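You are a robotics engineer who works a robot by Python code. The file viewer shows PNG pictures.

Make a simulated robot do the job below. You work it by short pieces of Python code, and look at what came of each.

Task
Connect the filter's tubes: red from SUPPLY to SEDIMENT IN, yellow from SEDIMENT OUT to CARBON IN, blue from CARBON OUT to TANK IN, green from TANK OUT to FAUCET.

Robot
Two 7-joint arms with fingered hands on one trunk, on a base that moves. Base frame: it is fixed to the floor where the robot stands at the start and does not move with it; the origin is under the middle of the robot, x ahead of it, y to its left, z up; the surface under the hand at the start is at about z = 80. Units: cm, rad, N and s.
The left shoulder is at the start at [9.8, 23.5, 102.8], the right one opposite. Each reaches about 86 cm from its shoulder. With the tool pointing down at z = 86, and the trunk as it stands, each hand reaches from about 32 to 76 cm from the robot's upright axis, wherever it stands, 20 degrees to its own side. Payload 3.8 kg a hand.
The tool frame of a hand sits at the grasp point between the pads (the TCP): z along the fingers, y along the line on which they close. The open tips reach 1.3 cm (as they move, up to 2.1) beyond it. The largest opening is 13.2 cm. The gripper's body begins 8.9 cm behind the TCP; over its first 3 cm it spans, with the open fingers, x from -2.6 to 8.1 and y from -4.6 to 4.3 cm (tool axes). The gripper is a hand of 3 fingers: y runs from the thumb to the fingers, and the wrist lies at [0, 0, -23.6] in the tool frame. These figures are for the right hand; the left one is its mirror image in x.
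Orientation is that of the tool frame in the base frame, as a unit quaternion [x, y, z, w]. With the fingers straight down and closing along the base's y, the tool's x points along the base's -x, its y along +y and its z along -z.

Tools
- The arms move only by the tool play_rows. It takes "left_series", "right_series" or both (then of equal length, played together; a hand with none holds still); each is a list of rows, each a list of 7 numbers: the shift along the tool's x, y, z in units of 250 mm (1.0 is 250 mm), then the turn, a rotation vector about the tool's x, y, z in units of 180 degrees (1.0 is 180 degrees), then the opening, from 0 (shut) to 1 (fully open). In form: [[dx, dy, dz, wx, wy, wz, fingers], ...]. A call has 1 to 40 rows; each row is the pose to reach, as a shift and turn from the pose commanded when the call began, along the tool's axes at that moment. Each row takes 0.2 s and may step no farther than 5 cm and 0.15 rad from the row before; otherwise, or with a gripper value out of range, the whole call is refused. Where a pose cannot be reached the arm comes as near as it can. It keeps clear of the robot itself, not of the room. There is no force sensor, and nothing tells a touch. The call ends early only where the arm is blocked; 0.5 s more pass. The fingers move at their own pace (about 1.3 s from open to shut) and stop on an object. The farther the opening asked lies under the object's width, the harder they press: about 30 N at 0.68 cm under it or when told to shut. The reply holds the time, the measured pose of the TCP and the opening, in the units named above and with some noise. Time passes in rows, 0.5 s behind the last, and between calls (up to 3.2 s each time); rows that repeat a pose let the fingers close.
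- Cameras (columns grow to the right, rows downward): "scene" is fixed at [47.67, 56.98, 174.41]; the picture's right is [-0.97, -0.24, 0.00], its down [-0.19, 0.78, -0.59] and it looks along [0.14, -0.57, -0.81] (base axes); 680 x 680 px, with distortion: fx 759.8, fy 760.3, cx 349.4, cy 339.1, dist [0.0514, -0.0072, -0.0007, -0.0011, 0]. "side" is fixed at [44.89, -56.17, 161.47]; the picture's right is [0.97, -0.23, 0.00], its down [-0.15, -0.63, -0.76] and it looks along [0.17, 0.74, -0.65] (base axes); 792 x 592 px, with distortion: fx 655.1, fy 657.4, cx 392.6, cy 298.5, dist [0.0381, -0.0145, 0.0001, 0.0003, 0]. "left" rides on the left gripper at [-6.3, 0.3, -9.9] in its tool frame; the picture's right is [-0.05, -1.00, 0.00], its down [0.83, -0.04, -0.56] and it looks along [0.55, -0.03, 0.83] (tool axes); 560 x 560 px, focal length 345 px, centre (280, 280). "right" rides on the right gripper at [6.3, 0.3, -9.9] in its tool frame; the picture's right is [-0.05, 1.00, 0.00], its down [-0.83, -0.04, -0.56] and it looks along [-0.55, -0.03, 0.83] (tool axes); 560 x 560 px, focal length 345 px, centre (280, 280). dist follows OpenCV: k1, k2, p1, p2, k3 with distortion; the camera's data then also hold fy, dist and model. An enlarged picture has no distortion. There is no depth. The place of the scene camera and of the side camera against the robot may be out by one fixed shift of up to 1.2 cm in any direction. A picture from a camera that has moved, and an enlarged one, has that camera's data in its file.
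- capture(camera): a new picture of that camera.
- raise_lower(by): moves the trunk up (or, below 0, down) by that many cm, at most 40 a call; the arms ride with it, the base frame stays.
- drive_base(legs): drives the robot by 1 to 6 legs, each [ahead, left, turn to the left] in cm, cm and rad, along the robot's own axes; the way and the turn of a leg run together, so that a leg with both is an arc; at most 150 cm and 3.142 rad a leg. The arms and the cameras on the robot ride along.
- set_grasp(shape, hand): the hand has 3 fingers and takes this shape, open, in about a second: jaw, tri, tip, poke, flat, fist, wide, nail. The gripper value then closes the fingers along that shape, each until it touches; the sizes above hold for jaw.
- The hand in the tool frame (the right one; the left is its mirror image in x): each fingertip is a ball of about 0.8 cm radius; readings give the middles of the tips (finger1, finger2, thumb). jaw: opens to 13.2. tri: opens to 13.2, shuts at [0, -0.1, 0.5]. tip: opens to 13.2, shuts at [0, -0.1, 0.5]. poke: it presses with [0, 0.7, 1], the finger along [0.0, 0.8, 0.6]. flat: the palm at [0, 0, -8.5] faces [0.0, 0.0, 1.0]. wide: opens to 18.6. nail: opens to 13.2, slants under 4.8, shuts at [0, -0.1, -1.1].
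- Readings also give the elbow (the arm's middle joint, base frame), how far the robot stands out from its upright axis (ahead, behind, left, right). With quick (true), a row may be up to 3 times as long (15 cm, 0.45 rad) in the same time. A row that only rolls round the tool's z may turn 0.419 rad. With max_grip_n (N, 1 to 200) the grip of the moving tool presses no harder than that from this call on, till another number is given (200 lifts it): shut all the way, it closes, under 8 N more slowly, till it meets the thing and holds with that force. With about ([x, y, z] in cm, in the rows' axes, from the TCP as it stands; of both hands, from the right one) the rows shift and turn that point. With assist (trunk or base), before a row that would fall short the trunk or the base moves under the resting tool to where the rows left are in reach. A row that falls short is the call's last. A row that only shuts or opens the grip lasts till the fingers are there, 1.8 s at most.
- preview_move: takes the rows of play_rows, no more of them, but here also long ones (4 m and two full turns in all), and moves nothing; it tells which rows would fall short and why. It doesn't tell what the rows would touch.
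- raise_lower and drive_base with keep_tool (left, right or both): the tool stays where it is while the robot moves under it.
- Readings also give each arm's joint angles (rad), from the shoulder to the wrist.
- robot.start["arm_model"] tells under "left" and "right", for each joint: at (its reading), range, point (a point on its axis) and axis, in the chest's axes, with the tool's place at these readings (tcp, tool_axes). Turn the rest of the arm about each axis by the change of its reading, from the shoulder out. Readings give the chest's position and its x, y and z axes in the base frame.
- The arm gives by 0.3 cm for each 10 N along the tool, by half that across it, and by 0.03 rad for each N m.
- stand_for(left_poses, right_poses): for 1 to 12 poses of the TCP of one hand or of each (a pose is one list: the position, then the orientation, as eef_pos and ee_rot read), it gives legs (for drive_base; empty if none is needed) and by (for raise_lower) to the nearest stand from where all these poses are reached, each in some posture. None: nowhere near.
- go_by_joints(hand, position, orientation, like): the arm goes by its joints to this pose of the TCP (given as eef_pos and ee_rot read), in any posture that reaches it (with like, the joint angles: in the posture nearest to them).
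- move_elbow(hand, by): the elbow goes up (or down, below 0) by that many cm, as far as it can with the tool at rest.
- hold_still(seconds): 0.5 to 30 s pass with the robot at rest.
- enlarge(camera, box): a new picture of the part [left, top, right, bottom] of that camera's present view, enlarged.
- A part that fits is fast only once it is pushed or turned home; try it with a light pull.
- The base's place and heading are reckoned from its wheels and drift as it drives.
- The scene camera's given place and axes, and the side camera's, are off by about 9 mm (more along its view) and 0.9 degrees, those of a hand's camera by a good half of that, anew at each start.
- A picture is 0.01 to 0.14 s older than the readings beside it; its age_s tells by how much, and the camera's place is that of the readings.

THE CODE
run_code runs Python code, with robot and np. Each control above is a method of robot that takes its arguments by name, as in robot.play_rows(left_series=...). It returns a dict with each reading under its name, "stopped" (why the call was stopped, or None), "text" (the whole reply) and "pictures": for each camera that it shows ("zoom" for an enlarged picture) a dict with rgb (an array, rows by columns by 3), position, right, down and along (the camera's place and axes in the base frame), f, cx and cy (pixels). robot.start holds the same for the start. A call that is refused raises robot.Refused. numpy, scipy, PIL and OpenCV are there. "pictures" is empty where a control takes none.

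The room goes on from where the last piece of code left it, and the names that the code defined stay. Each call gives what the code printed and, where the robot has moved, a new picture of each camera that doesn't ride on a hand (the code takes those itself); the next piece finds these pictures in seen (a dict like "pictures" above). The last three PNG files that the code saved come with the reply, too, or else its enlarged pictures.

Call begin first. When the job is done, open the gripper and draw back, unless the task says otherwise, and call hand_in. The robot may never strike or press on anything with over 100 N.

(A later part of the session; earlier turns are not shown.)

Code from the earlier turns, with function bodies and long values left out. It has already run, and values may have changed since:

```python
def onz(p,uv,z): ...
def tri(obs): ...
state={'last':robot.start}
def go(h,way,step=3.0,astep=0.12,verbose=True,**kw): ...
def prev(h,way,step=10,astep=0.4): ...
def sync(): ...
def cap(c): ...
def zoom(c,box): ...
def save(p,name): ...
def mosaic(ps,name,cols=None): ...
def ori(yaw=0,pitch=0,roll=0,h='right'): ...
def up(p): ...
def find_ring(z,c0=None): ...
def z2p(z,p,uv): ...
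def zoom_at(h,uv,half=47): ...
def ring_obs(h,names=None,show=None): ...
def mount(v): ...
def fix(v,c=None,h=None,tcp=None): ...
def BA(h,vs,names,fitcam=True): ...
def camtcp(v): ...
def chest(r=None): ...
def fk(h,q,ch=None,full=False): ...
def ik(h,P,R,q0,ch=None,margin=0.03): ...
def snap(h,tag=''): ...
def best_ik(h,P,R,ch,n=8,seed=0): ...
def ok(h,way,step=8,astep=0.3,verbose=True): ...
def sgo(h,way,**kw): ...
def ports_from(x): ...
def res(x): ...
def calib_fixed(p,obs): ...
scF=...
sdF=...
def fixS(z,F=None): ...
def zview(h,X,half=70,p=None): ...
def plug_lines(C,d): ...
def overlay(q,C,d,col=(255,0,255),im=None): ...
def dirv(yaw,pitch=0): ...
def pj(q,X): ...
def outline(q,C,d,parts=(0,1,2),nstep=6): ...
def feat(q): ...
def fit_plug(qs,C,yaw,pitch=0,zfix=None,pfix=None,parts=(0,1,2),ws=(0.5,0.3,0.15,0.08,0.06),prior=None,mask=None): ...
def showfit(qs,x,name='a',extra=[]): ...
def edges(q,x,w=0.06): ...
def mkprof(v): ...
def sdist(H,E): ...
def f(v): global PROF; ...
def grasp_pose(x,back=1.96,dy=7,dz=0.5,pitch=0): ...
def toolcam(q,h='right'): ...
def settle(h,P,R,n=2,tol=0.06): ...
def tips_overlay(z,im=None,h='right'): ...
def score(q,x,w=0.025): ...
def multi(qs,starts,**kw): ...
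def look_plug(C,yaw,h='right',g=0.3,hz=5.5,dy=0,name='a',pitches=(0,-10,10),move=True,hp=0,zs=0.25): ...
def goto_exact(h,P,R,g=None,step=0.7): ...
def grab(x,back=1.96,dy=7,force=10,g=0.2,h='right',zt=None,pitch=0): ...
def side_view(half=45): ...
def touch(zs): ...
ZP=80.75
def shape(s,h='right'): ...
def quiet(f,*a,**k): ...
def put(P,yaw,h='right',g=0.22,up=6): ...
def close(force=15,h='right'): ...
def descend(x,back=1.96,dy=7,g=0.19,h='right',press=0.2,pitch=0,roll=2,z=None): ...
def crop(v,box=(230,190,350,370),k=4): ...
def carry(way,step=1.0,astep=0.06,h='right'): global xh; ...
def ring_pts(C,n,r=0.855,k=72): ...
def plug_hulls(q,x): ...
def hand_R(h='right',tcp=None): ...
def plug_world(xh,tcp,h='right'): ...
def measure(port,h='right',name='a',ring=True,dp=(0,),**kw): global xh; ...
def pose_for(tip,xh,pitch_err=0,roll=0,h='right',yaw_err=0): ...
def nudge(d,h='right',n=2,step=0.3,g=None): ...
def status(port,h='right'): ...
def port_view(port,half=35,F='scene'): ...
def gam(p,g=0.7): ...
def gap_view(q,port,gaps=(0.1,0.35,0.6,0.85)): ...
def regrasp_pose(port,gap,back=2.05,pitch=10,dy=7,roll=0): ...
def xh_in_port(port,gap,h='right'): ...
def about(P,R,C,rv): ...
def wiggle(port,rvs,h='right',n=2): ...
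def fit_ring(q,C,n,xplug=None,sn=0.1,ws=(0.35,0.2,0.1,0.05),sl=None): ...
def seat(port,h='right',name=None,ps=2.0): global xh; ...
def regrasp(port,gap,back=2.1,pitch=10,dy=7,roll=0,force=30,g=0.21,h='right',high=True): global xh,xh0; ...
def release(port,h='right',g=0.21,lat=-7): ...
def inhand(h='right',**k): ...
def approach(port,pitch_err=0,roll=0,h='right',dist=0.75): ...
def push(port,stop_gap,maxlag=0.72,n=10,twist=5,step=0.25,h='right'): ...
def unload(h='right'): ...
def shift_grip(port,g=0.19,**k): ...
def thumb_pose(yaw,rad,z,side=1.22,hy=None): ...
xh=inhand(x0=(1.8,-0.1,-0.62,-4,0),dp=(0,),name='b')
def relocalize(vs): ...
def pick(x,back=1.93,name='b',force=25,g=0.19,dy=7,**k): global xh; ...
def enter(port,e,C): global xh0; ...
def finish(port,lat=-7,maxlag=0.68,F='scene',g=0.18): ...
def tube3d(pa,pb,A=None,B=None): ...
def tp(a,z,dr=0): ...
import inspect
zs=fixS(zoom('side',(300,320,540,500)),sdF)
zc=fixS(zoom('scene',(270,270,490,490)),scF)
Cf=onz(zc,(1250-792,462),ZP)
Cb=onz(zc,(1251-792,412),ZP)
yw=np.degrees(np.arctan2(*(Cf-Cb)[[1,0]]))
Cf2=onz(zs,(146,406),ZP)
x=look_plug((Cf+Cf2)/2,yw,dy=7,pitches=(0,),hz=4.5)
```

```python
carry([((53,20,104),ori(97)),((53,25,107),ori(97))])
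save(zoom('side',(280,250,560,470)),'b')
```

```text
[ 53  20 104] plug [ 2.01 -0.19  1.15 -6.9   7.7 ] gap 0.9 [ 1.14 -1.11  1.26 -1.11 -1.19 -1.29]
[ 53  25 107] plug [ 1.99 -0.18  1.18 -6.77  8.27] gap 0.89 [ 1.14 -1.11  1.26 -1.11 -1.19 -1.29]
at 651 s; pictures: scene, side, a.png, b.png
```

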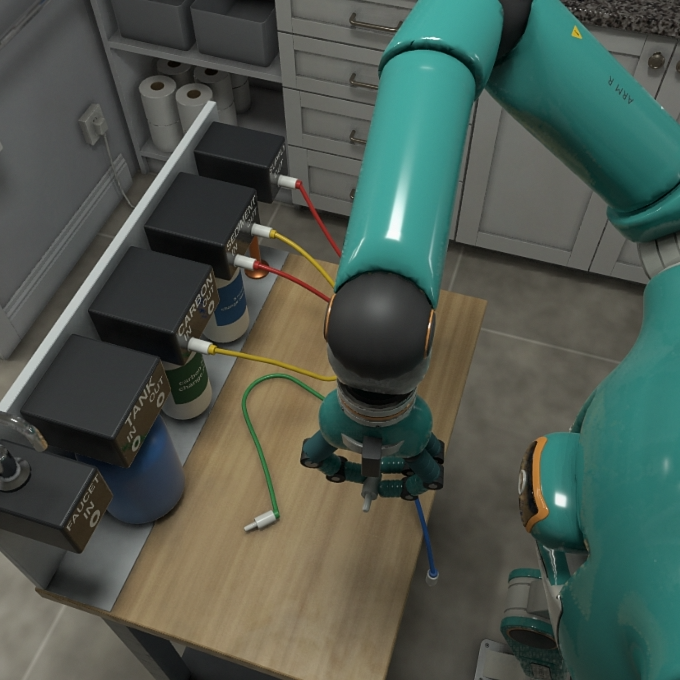

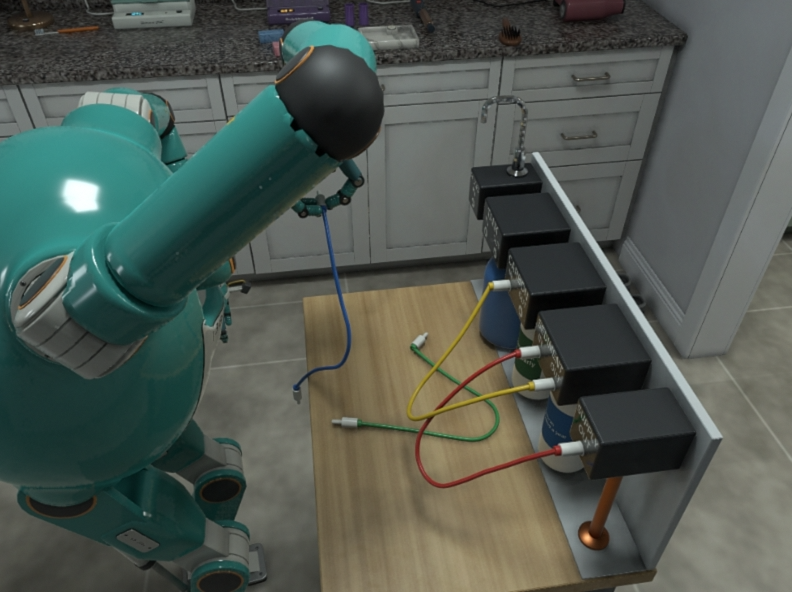

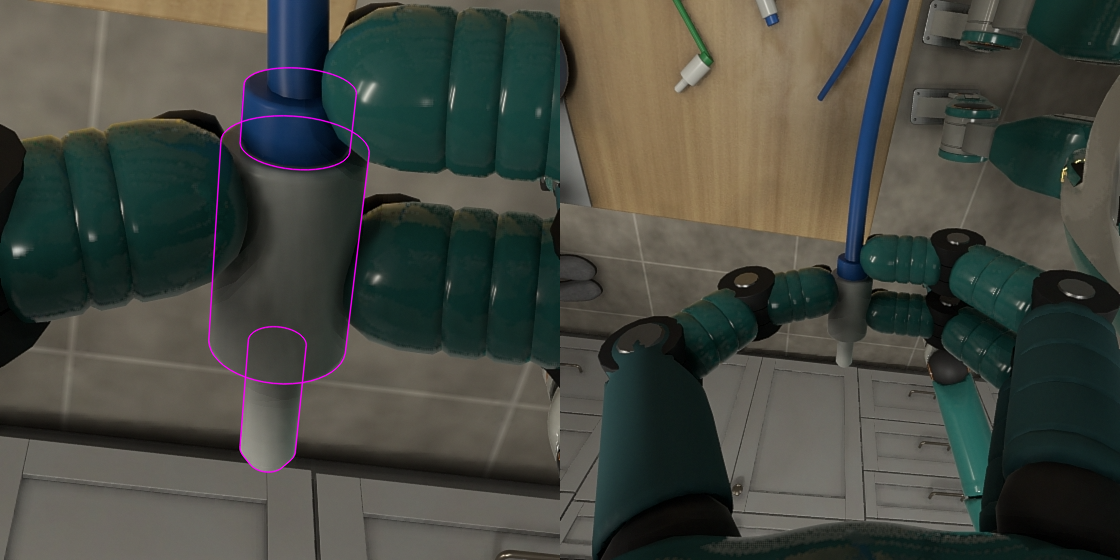

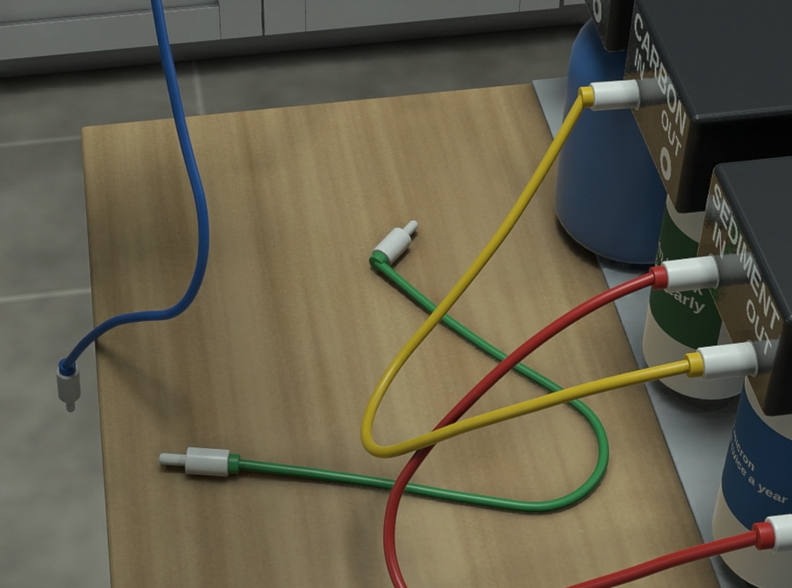

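```python
print(tri([(scF,(432,574)),(sdF,(297,387))]))
print(onz(scF,(420,510),80.3), onz(sdF,(306,374),80.3))
p=snap('right'); mosaic([p,zoom('scene',(360,440,510,590))],'a')
print(state['last']['right_elbow'] if 'right_elbow' in state['last'] else state['last'].keys())
```

```text
(array([45.3 , 21.16, 74.59]), array([0.23, 0.23]))
[48.03 15.42 80.3 ] [47.21 18.44 80.3 ]
[51.12, -4.17, 136.87]
at 653 s; pictures: a.png
```

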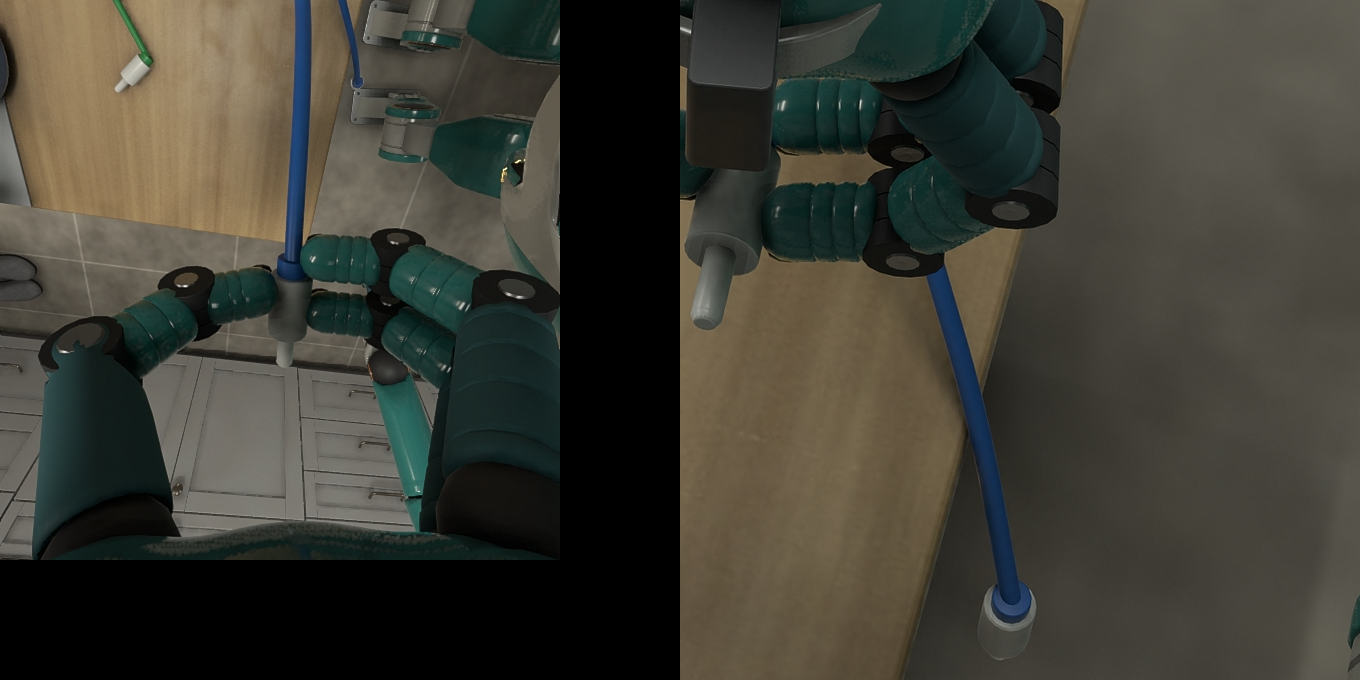

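```python
carry([((56,25,103),ori(95)),((60,25,99.5),ori(88))],step=0.8)
save(zoom('side',(280,250,560,470)),'b')
```

```text
[ 56  25 103] plug [ 2.   -0.19  1.17 -6.98  8.33] gap 0.89 [ 1.22 -1.22  1.26 -1.11 -1.19 -1.29]
[60.  25.  99.5] plug [ 2.02 -0.2   1.15 -6.96  8.12] gap 0.89 [ 1.22 -1.22  1.26 -1.11 -1.19 -1.29]
at 657 s; pictures: scene, side, a.png, b.png
```

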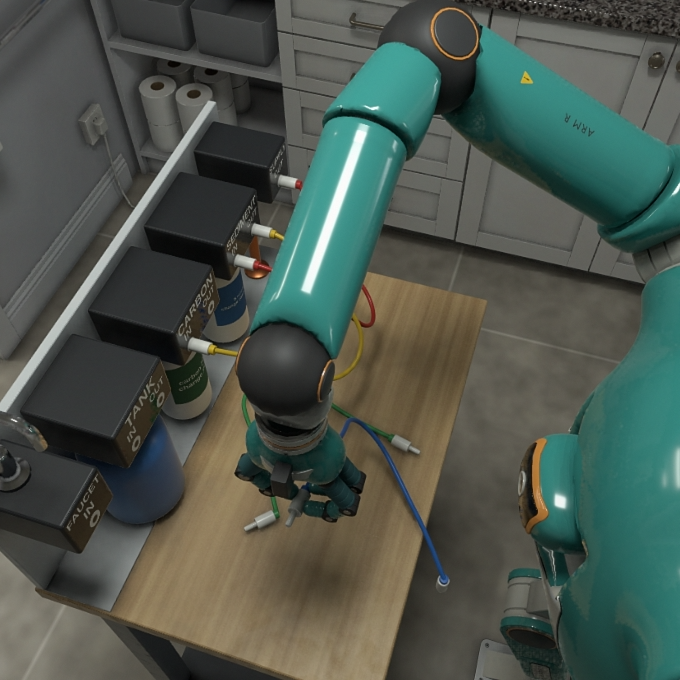

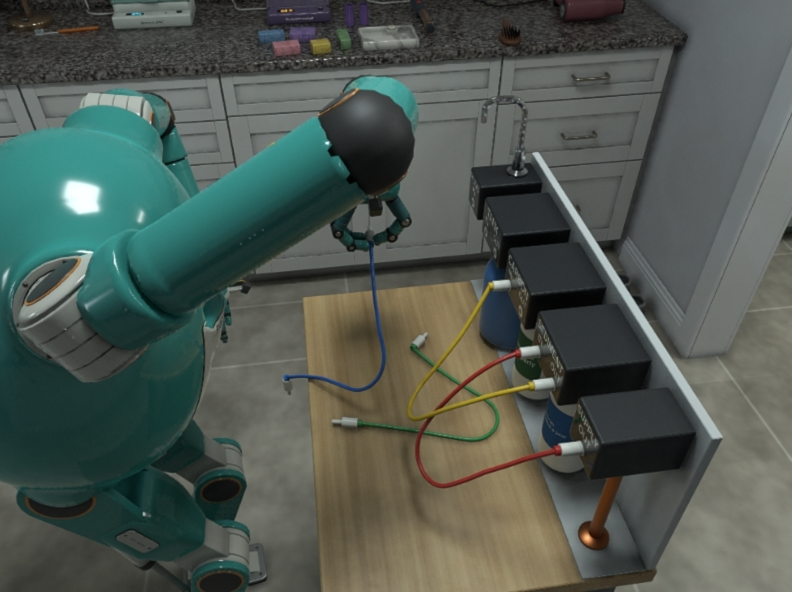

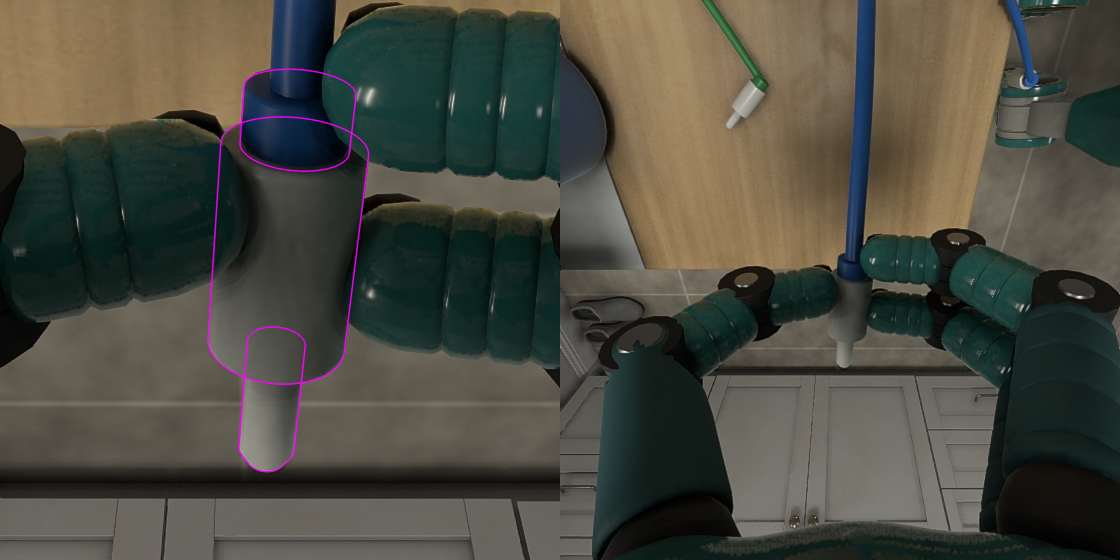

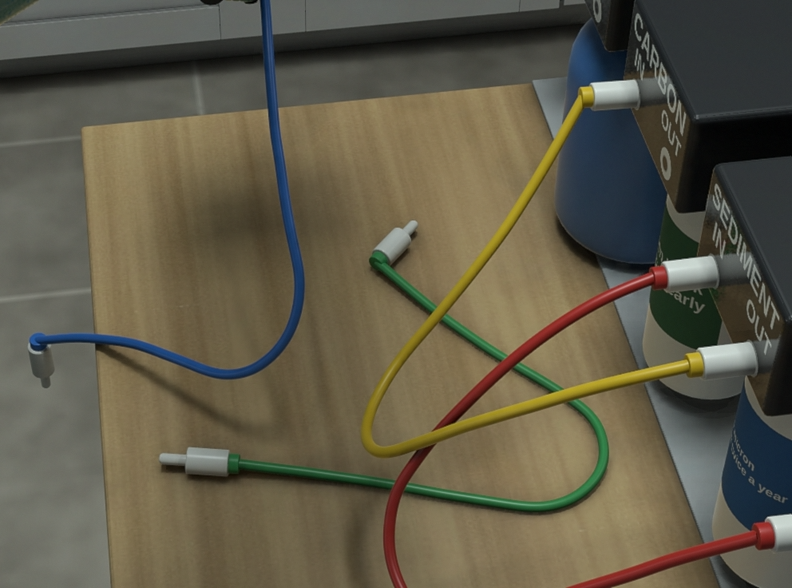

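```python
carry([((64,25,96.5),ori(77)),((68,25,95.5),ori(62))],step=0.7,astep=0.04)
save(zoom('side',(280,250,560,470)),'b')
```

```text
[64.  25.  96.5] plug [ 2.02 -0.19  1.15 -6.98  8.11] gap 0.89 [ 1.22 -1.22  1.26 -1.11 -1.19 -1.29]
[68.  25.  95.5] plug [ 2.02 -0.19  1.15 -7.05  8.14] gap 0.89 [ 1.22 -1.22  1.26 -1.11 -1.19 -1.29]
at 661 s; pictures: scene, side, a.png, b.png
```

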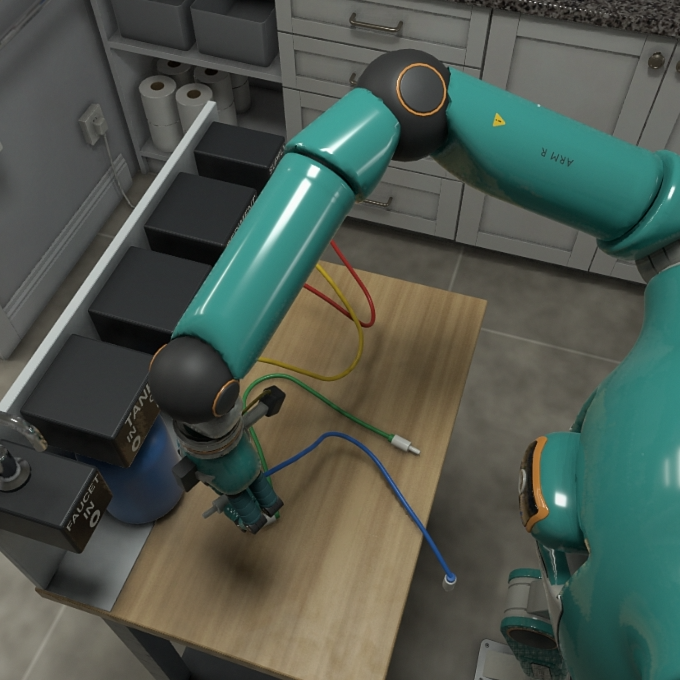

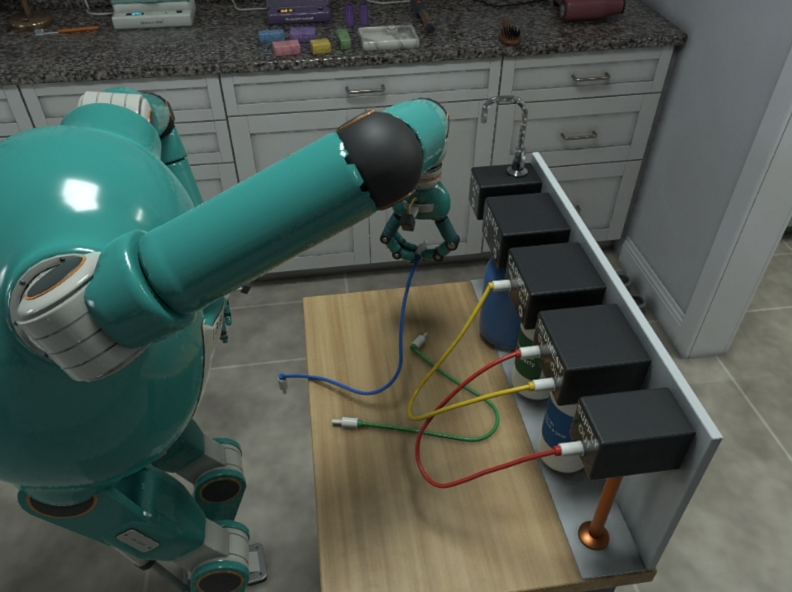

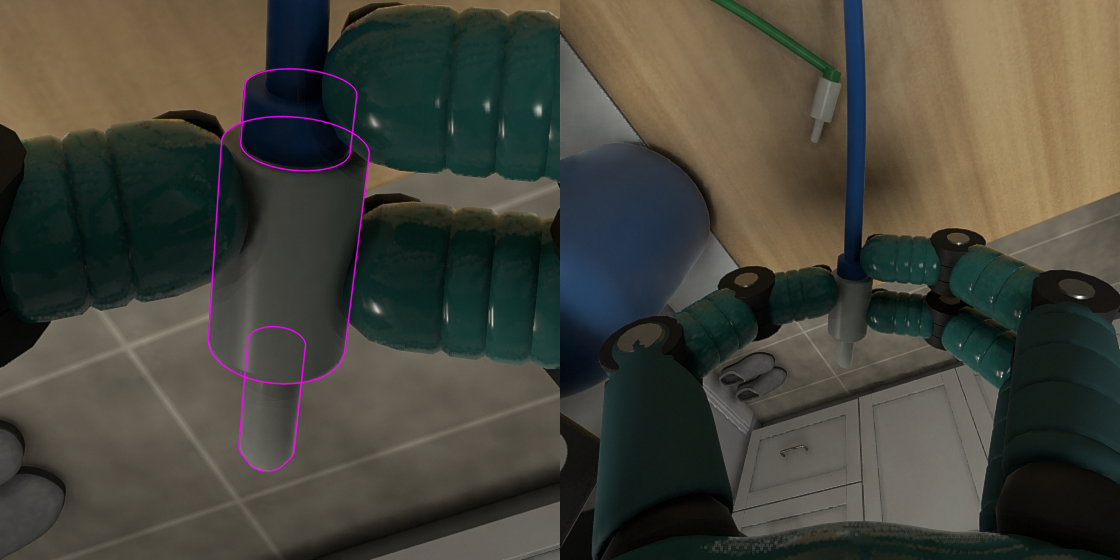

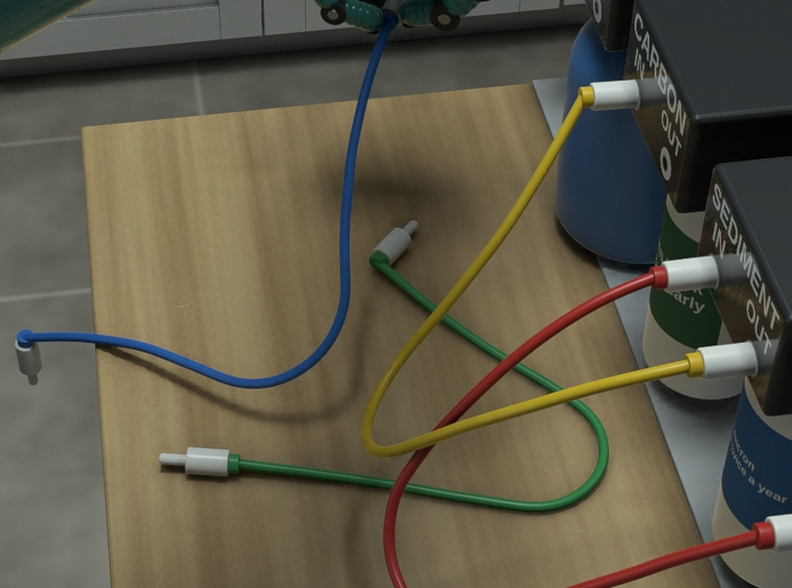

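```python
carry([((67.5,29,90),ori(66)),((67,31,85),ori(68))],step=0.7,astep=0.04)
save(zoom('side',(280,250,560,470)),'b')
```

```text
[67.5 29.  90. ] plug [ 2.04 -0.19  1.12 -6.99  8.44] gap 0.89 [ 1.22 -1.22  1.26 -1.11 -1.19 -1.29]
[67 31 85] plug [ 2.15 -0.19  1.04 -6.72  6.35] gap 0.89 [ 1.22 -1.22  1.26 -1.11 -1.19 -1.29]
at 666 s; pictures: scene, side, a.png, b.png
```

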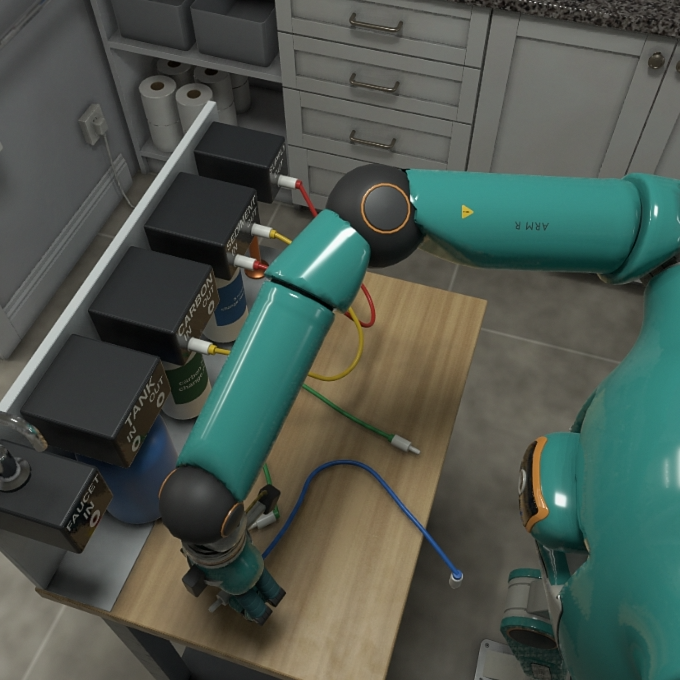

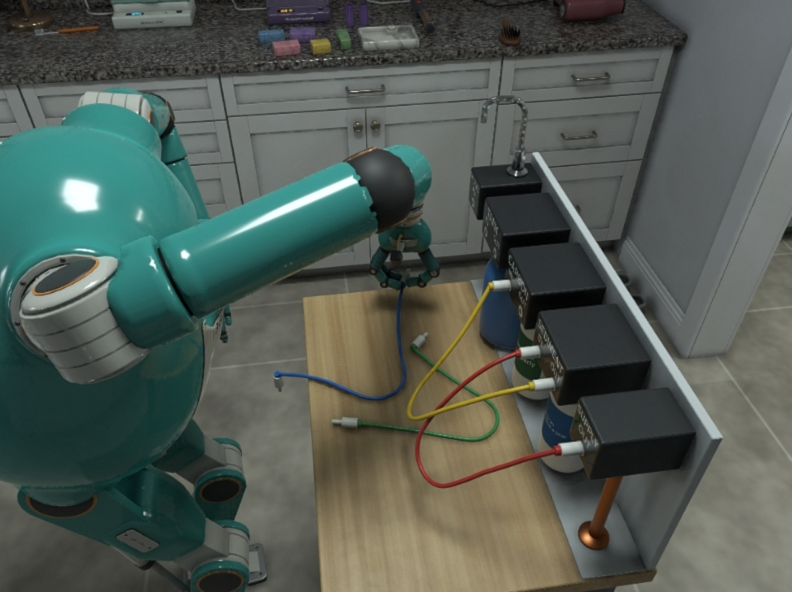

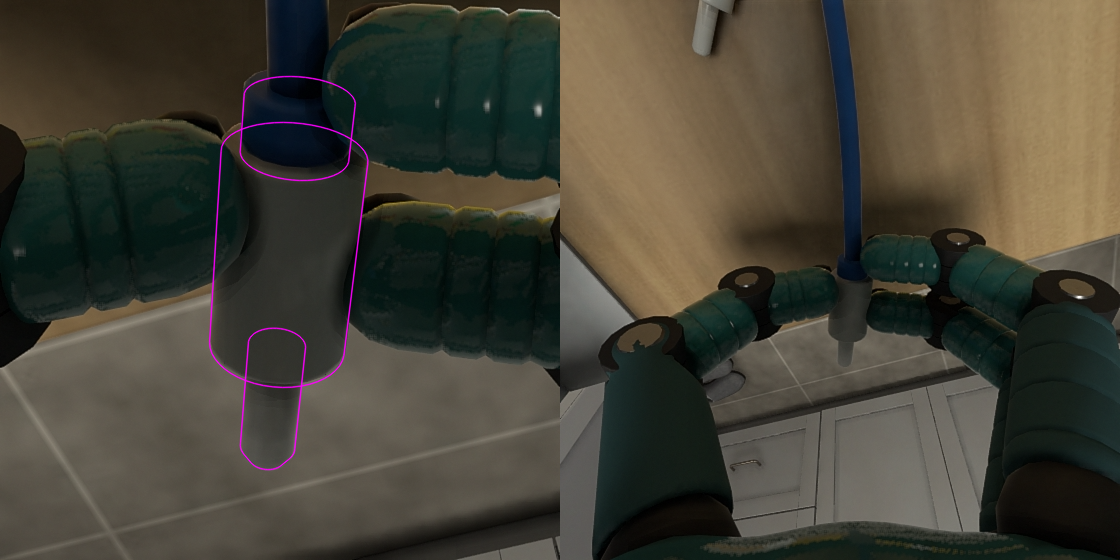

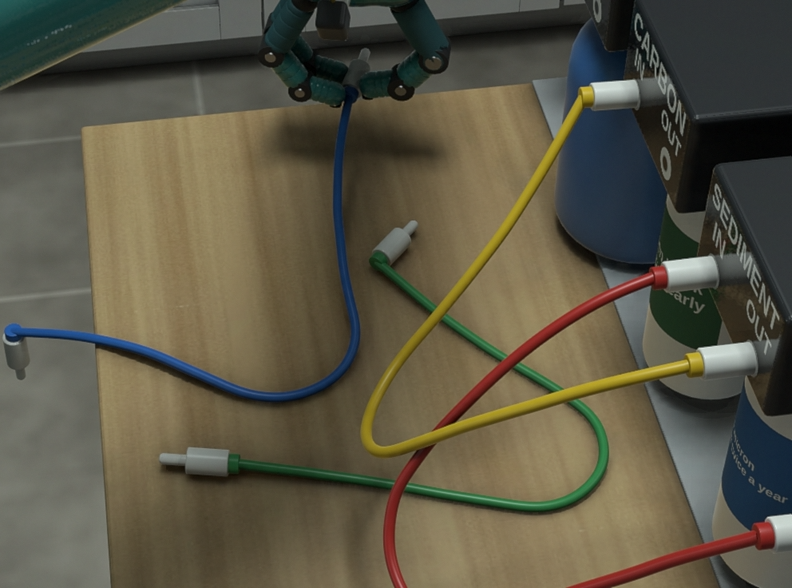

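```python
put((66,30.5),68,g=0.22,up=7)
zc=fixS(zoom('scene',(230,410,490,670)),scF); save(zc,'b')
```

```text
right at [65.94 30.55 86.77] err [-0.06  0.05  0.07] 0.004 gap 2.95 t 671.2
at 672 s; pictures: scene, side, b.png
```

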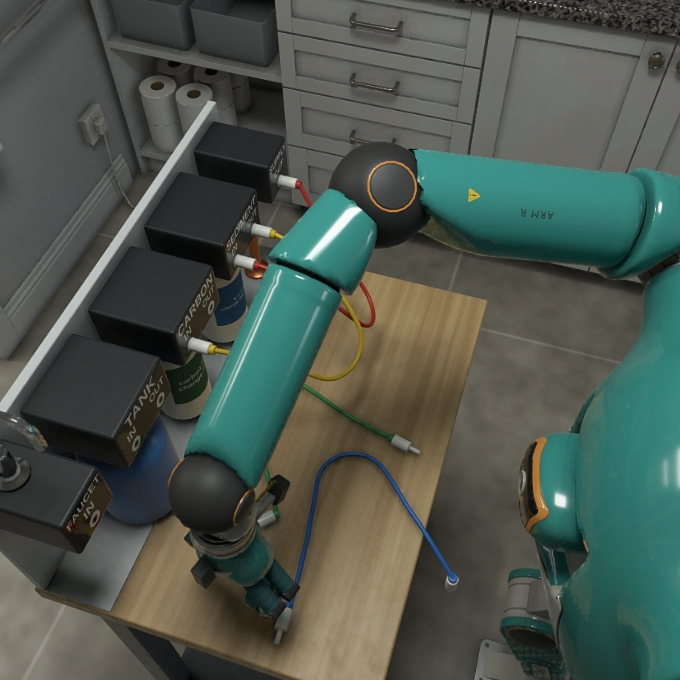

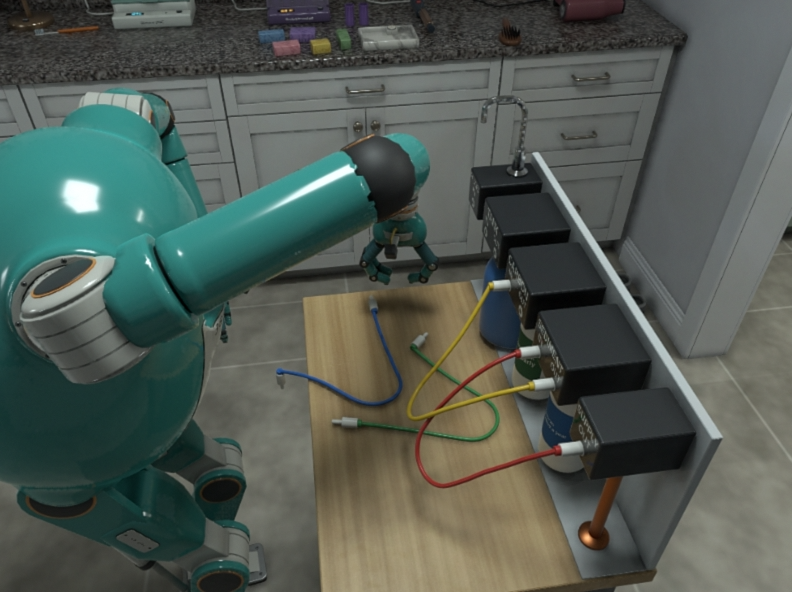

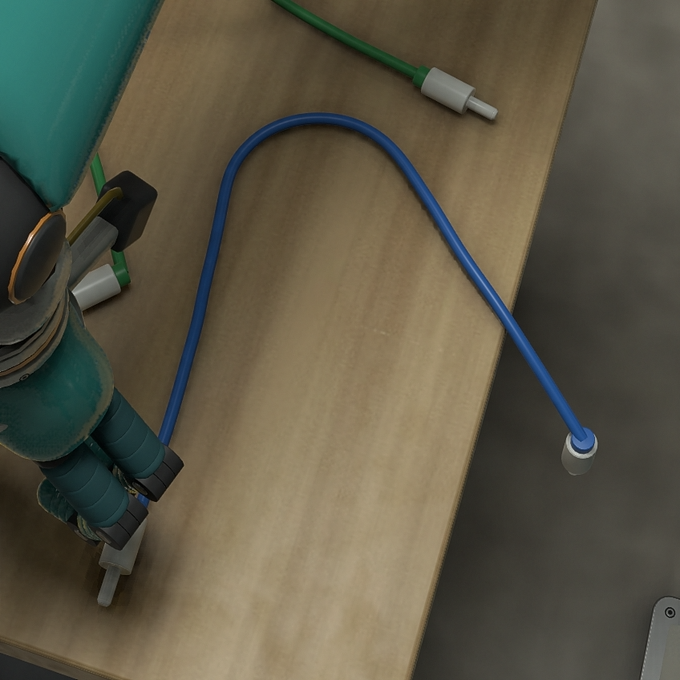

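```python
zs=fixS(zoom('side',(260,340,380,430)),sdF); save(zs,'a')
J,res=tri([(zc,(584,438)),(sdF,(280,371.5))]); print(J,res)
E=onz(zc,(503,317),80.33); print(E, onz(zc,(420,190),80.33), onz(zc,(116,570),ZP))
print({k:v for k,v in state['last'].items() if 'stand' in k or 'out' in k or 'chest' in k})
G=E+0.5*(J-E); yw=np.degrees(np.arctan2(*(J-E)[[1,0]])); print(G,yw)
for y_ in (yw,yw-180):
  for pt in (0,15):
    print(y_,pt,ok('right',[((55,22,92),ori(60 if y_>0 else 0),0.25),(G+[0,0,8],ori(y_,pt),0.25),(G,ori(y_,pt),0.25)]))
```

```text
[42.79 22.16 78.04] [0.3 0.3]
[47.27 18.03 80.33] [52.44 12.42 80.33] [62.04 33.61 80.75]
{"right joints allow a turn about the tool's z of": [4.887, -1.571], 'stands out': [52.9, 28.0, 60.8, 30.8], 'chest position': [22.01, 20.78, 114.26], 'chest axes': [[0.9534, -0.0041, -0.3018], [0.0043, 1.0, 0.0001], [0.3018, -0.0013, 0.9534]]}
[45.03 20.09 79.19] 137.37542436420256
137.37542436420256 0 True
137.37542436420256 15 True
-42.62457563579744 0 True
PREVIEW: right hand would fall short: row 7, 8 (row 7: the arm would meet the robot's body; short by 1.7 cm and 0.122 rad; the last pose is in reach with the trunk moved by -10.0 cm; with assist the robot looks for a place from which the rows are in reach)
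right fingertips at the last pose, as now bent (base frame): [[45.4, 22.7, 79.9], [47.1, 21.1, 80.5], [43.2, 18.6, 80.3]]
-42.62457563579744 15 False
at 677 s; pictures: scene, side, a.png
```

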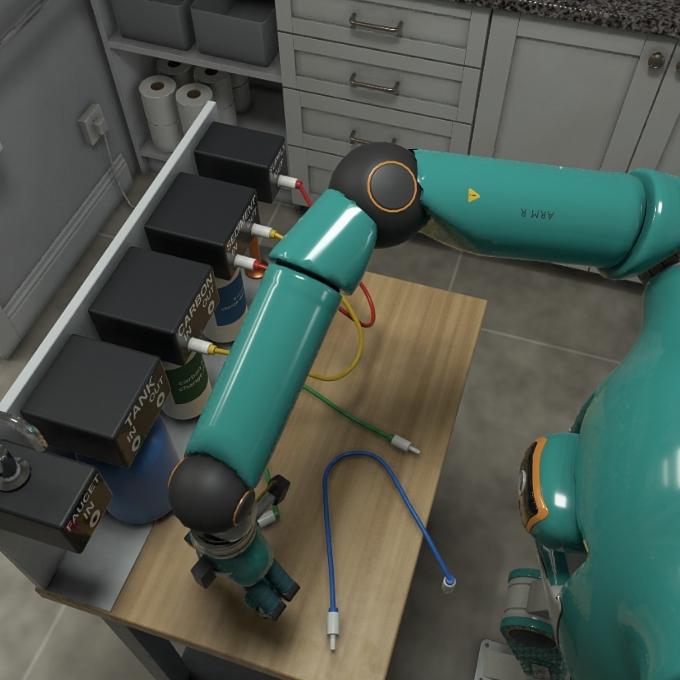

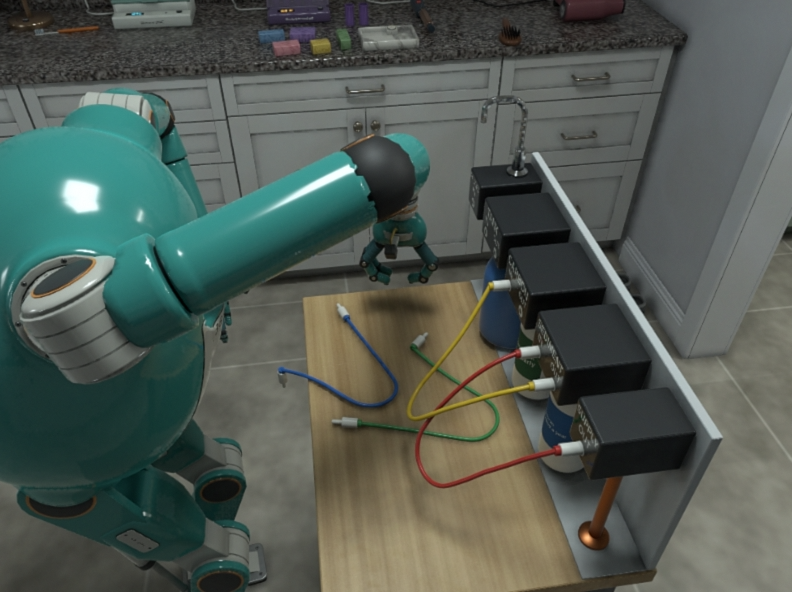

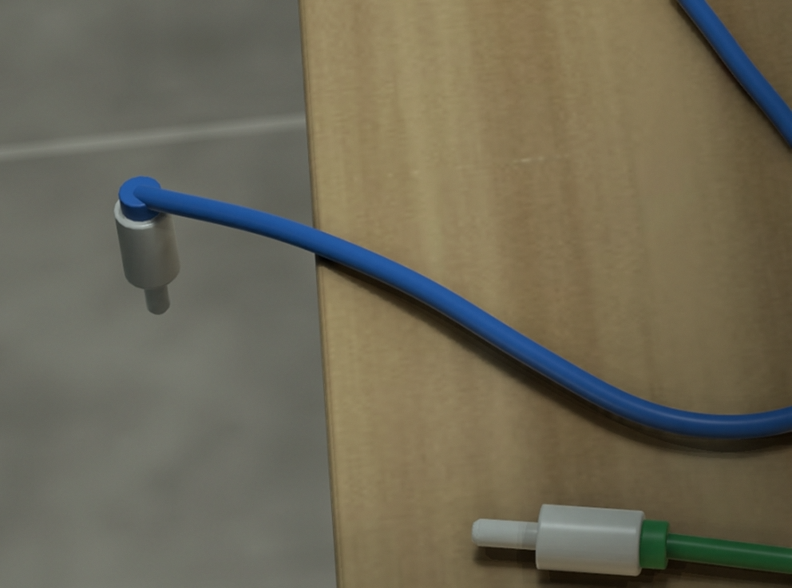

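```python
def blue_x(p,rows=(575,590),cols=(290,415)):
    im=p['rgb'][rows[0]:rows[1],cols[0]:cols[1]].astype(int); m=(im[...,2]>im[...,0]+35)&(im[...,2]>im[...,1]+15)
    v,u=np.nonzero(m); return onz(scF,(u.mean()+cols[0],v.mean()+rows[0]),80.4) if len(u)>5 else None
b0=blue_x(seen['scene']); b1=blue_x(cap('scene')); print(b0,b1)
if b1 is None or b1[0]<b0[0]-1.5:
    Q=(b1 if b1 is not None else np.array([50,26,80]))+[-0.8,0,0]
    go('right',[((Q[0],Q[1],85),ori(105),0.45),((Q[0],Q[1],80.6),ori(105),0.45)],step=3.5,astep=0.14)
else:
    G=np.array([44.2,20.8,78.8])
    go('right',[((54,24,90),ori(115),0.25),(G+[0,0,4.5],ori(156),0.25,2)],step=3.0,astep=0.14)
p=snap('right'); save(p,'a'); print(blue_x(cap('scene')))
```

```text
[56.86 26.86 80.4 ] [56.86 26.86 80.4 ]
right at [44.08 20.83 83.35] err [-0.12  0.03  0.05] 0.002 gap 3.24 t 679.5
[55.59 26.58 80.4 ]
at 681 s; pictures: scene, side, a.png
```

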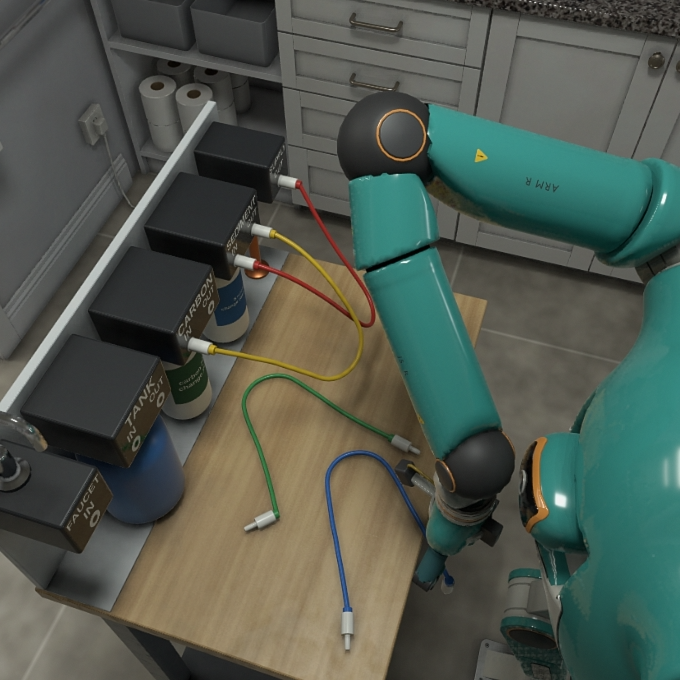

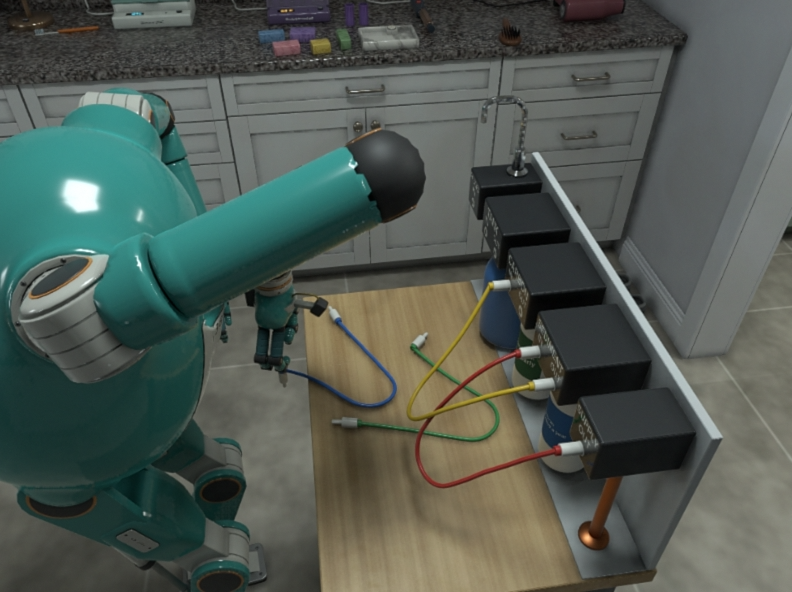

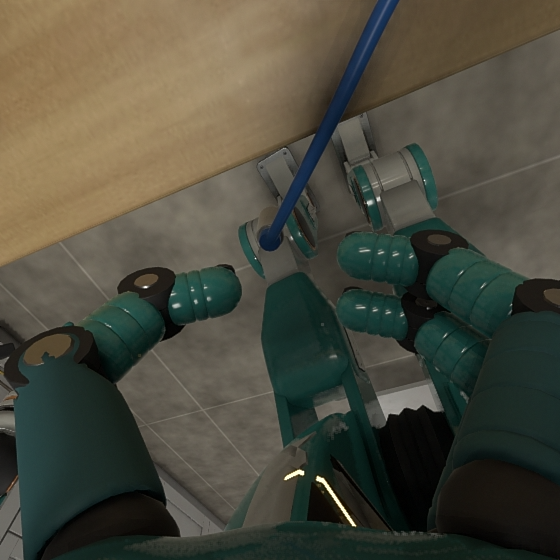

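```python
pf=fix(p); J=onz(pf,(270,238),78.15); T=onz(pf,(300,182),79.3); E=onz(pf,(338,108),80.3); print(J,T,E)
d=(E-J); d/=np.linalg.norm(d); G=J+1.7*d; print(G)
Pg=np.array([G[0],G[1],G[2]+0.15-1.25])
go('right',[(Pg+[0,0,2.5],ori(156),0.22),(Pg,ori(156),0.22,2)],step=1.2)
p1=snap('right')
r=go('right',[(None,None,0.0,4)],max_grip_n=12); print(r['right_fingertips'])
p2=snap('right')
go('right',[(Pg+[0.3,0,8],ori(150),0.0)],step=1.3)
p3=snap('right'); mosaic([p1,p2,p3],'a')
```

```text
[43.24 22.1  78.15] [45.56 19.35 79.3 ] [47.72 16.86 80.3 ]
[44.3  20.86 78.66]
right at [44.21 20.78 77.56] err [-0.09 -0.08  0.  ] 0.005 gap 2.87 t 686.1
right at [44.21 20.76 77.44] err [-0.09 -0.1  -0.12] 0.005 gap 0.0 t 688.1
[[1.24, 0.47, -1.01], [-1.25, 0.6, -0.87], [0.01, -1.28, -1.01]]
right at [44.49 20.81 85.6 ] err [-0.11 -0.05  0.04] 0.002 gap 0.0 t 690.6
at 691 s; pictures: scene, side, a.png
```

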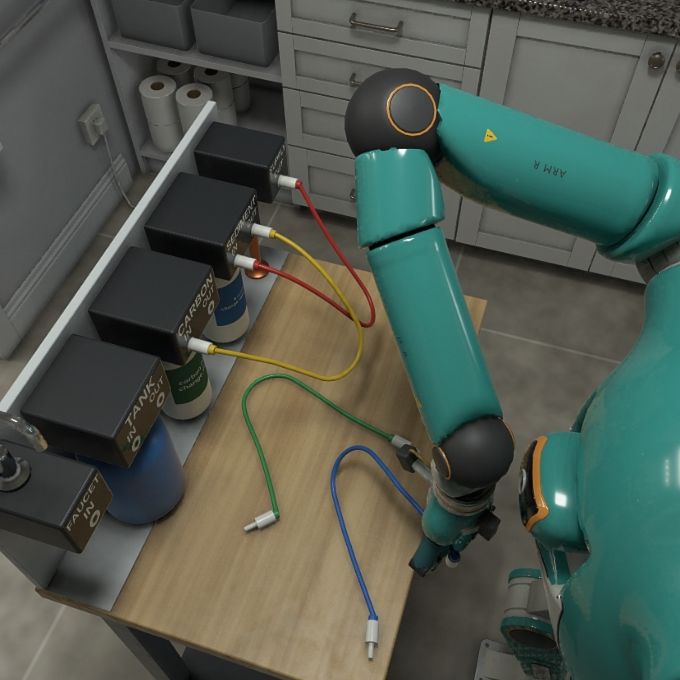

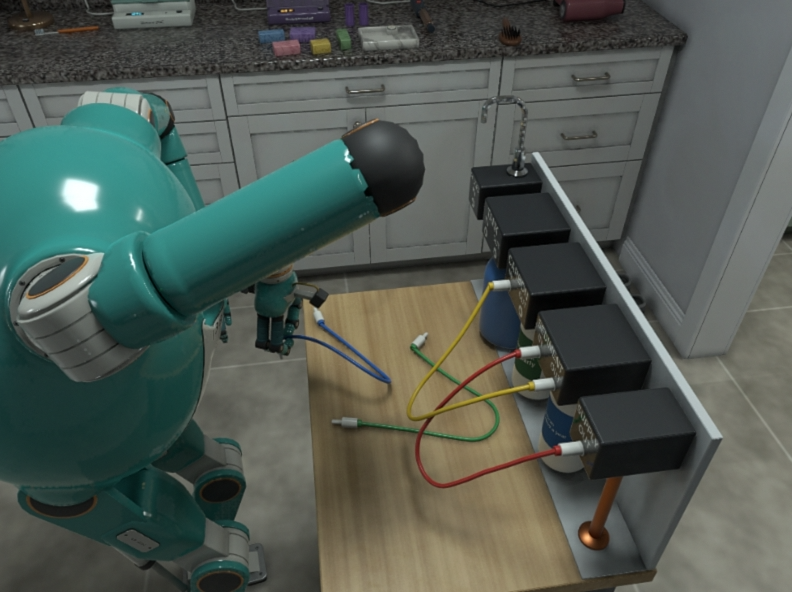

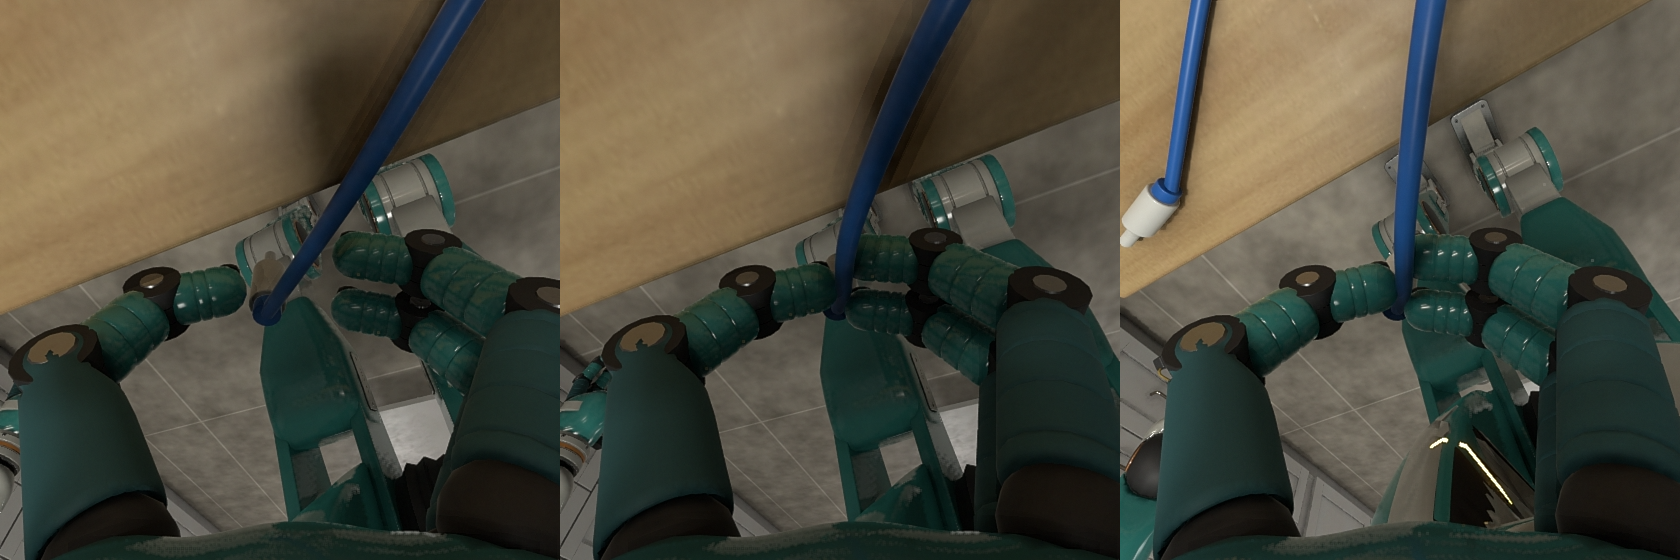

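```python
go('right',[((48,23.5,84.8),ori(130),0.0),((52,26,84.6),ori(105),0.0),((55,28,84.6),ori(90),0.0)],step=1.3,astep=0.1)
p3=snap('right'); save(p3,'a')
```

```text
right at [54.92 27.97 84.55] err [-0.08 -0.03 -0.05] 0.005 gap 0.0 t 697.7
at 698 s; pictures: scene, side, a.png
```

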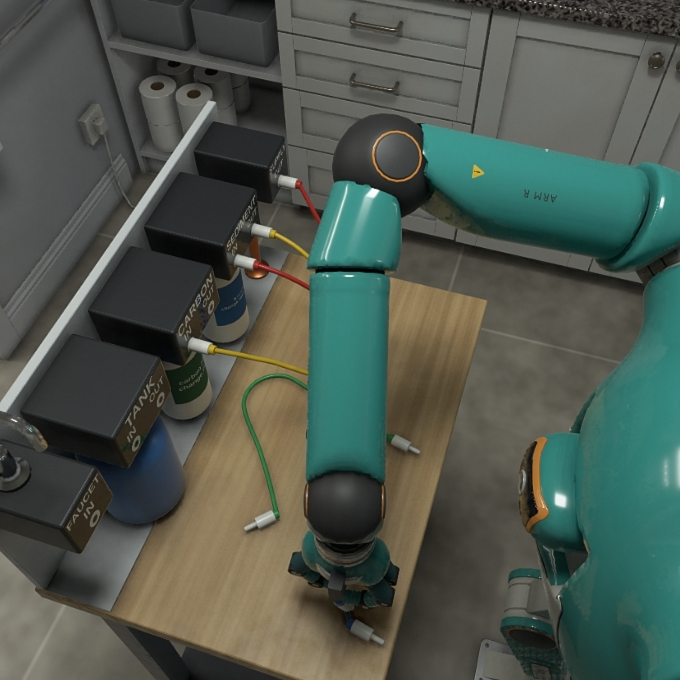

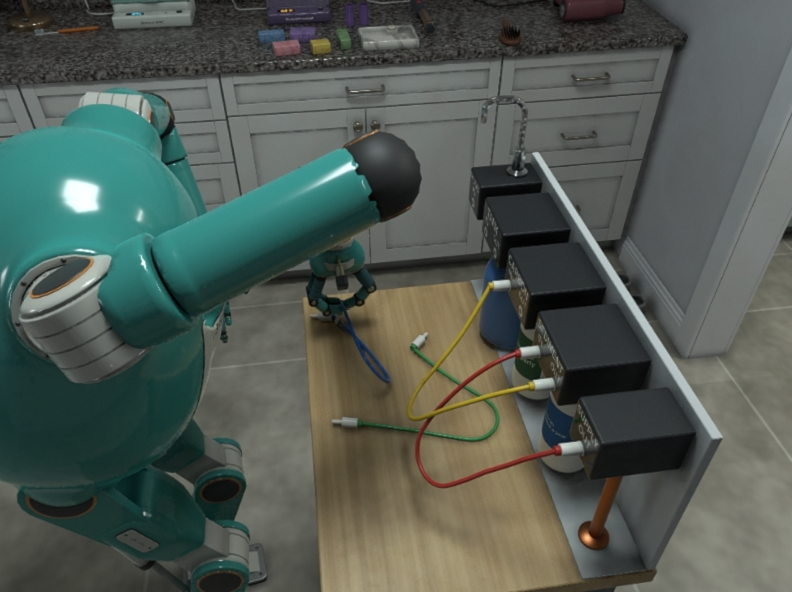

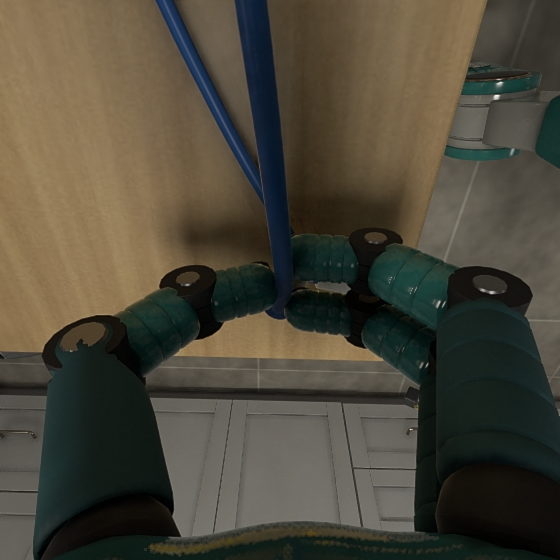

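```python
zs=fixS(zoom('side',(290,290,410,390)),sdF); zc=fixS(zoom('scene',(290,560,410,680)),scF)
mosaic([gam(zs),gam(zc)],'a')
```

```text
at 699 s; pictures: a.png
```

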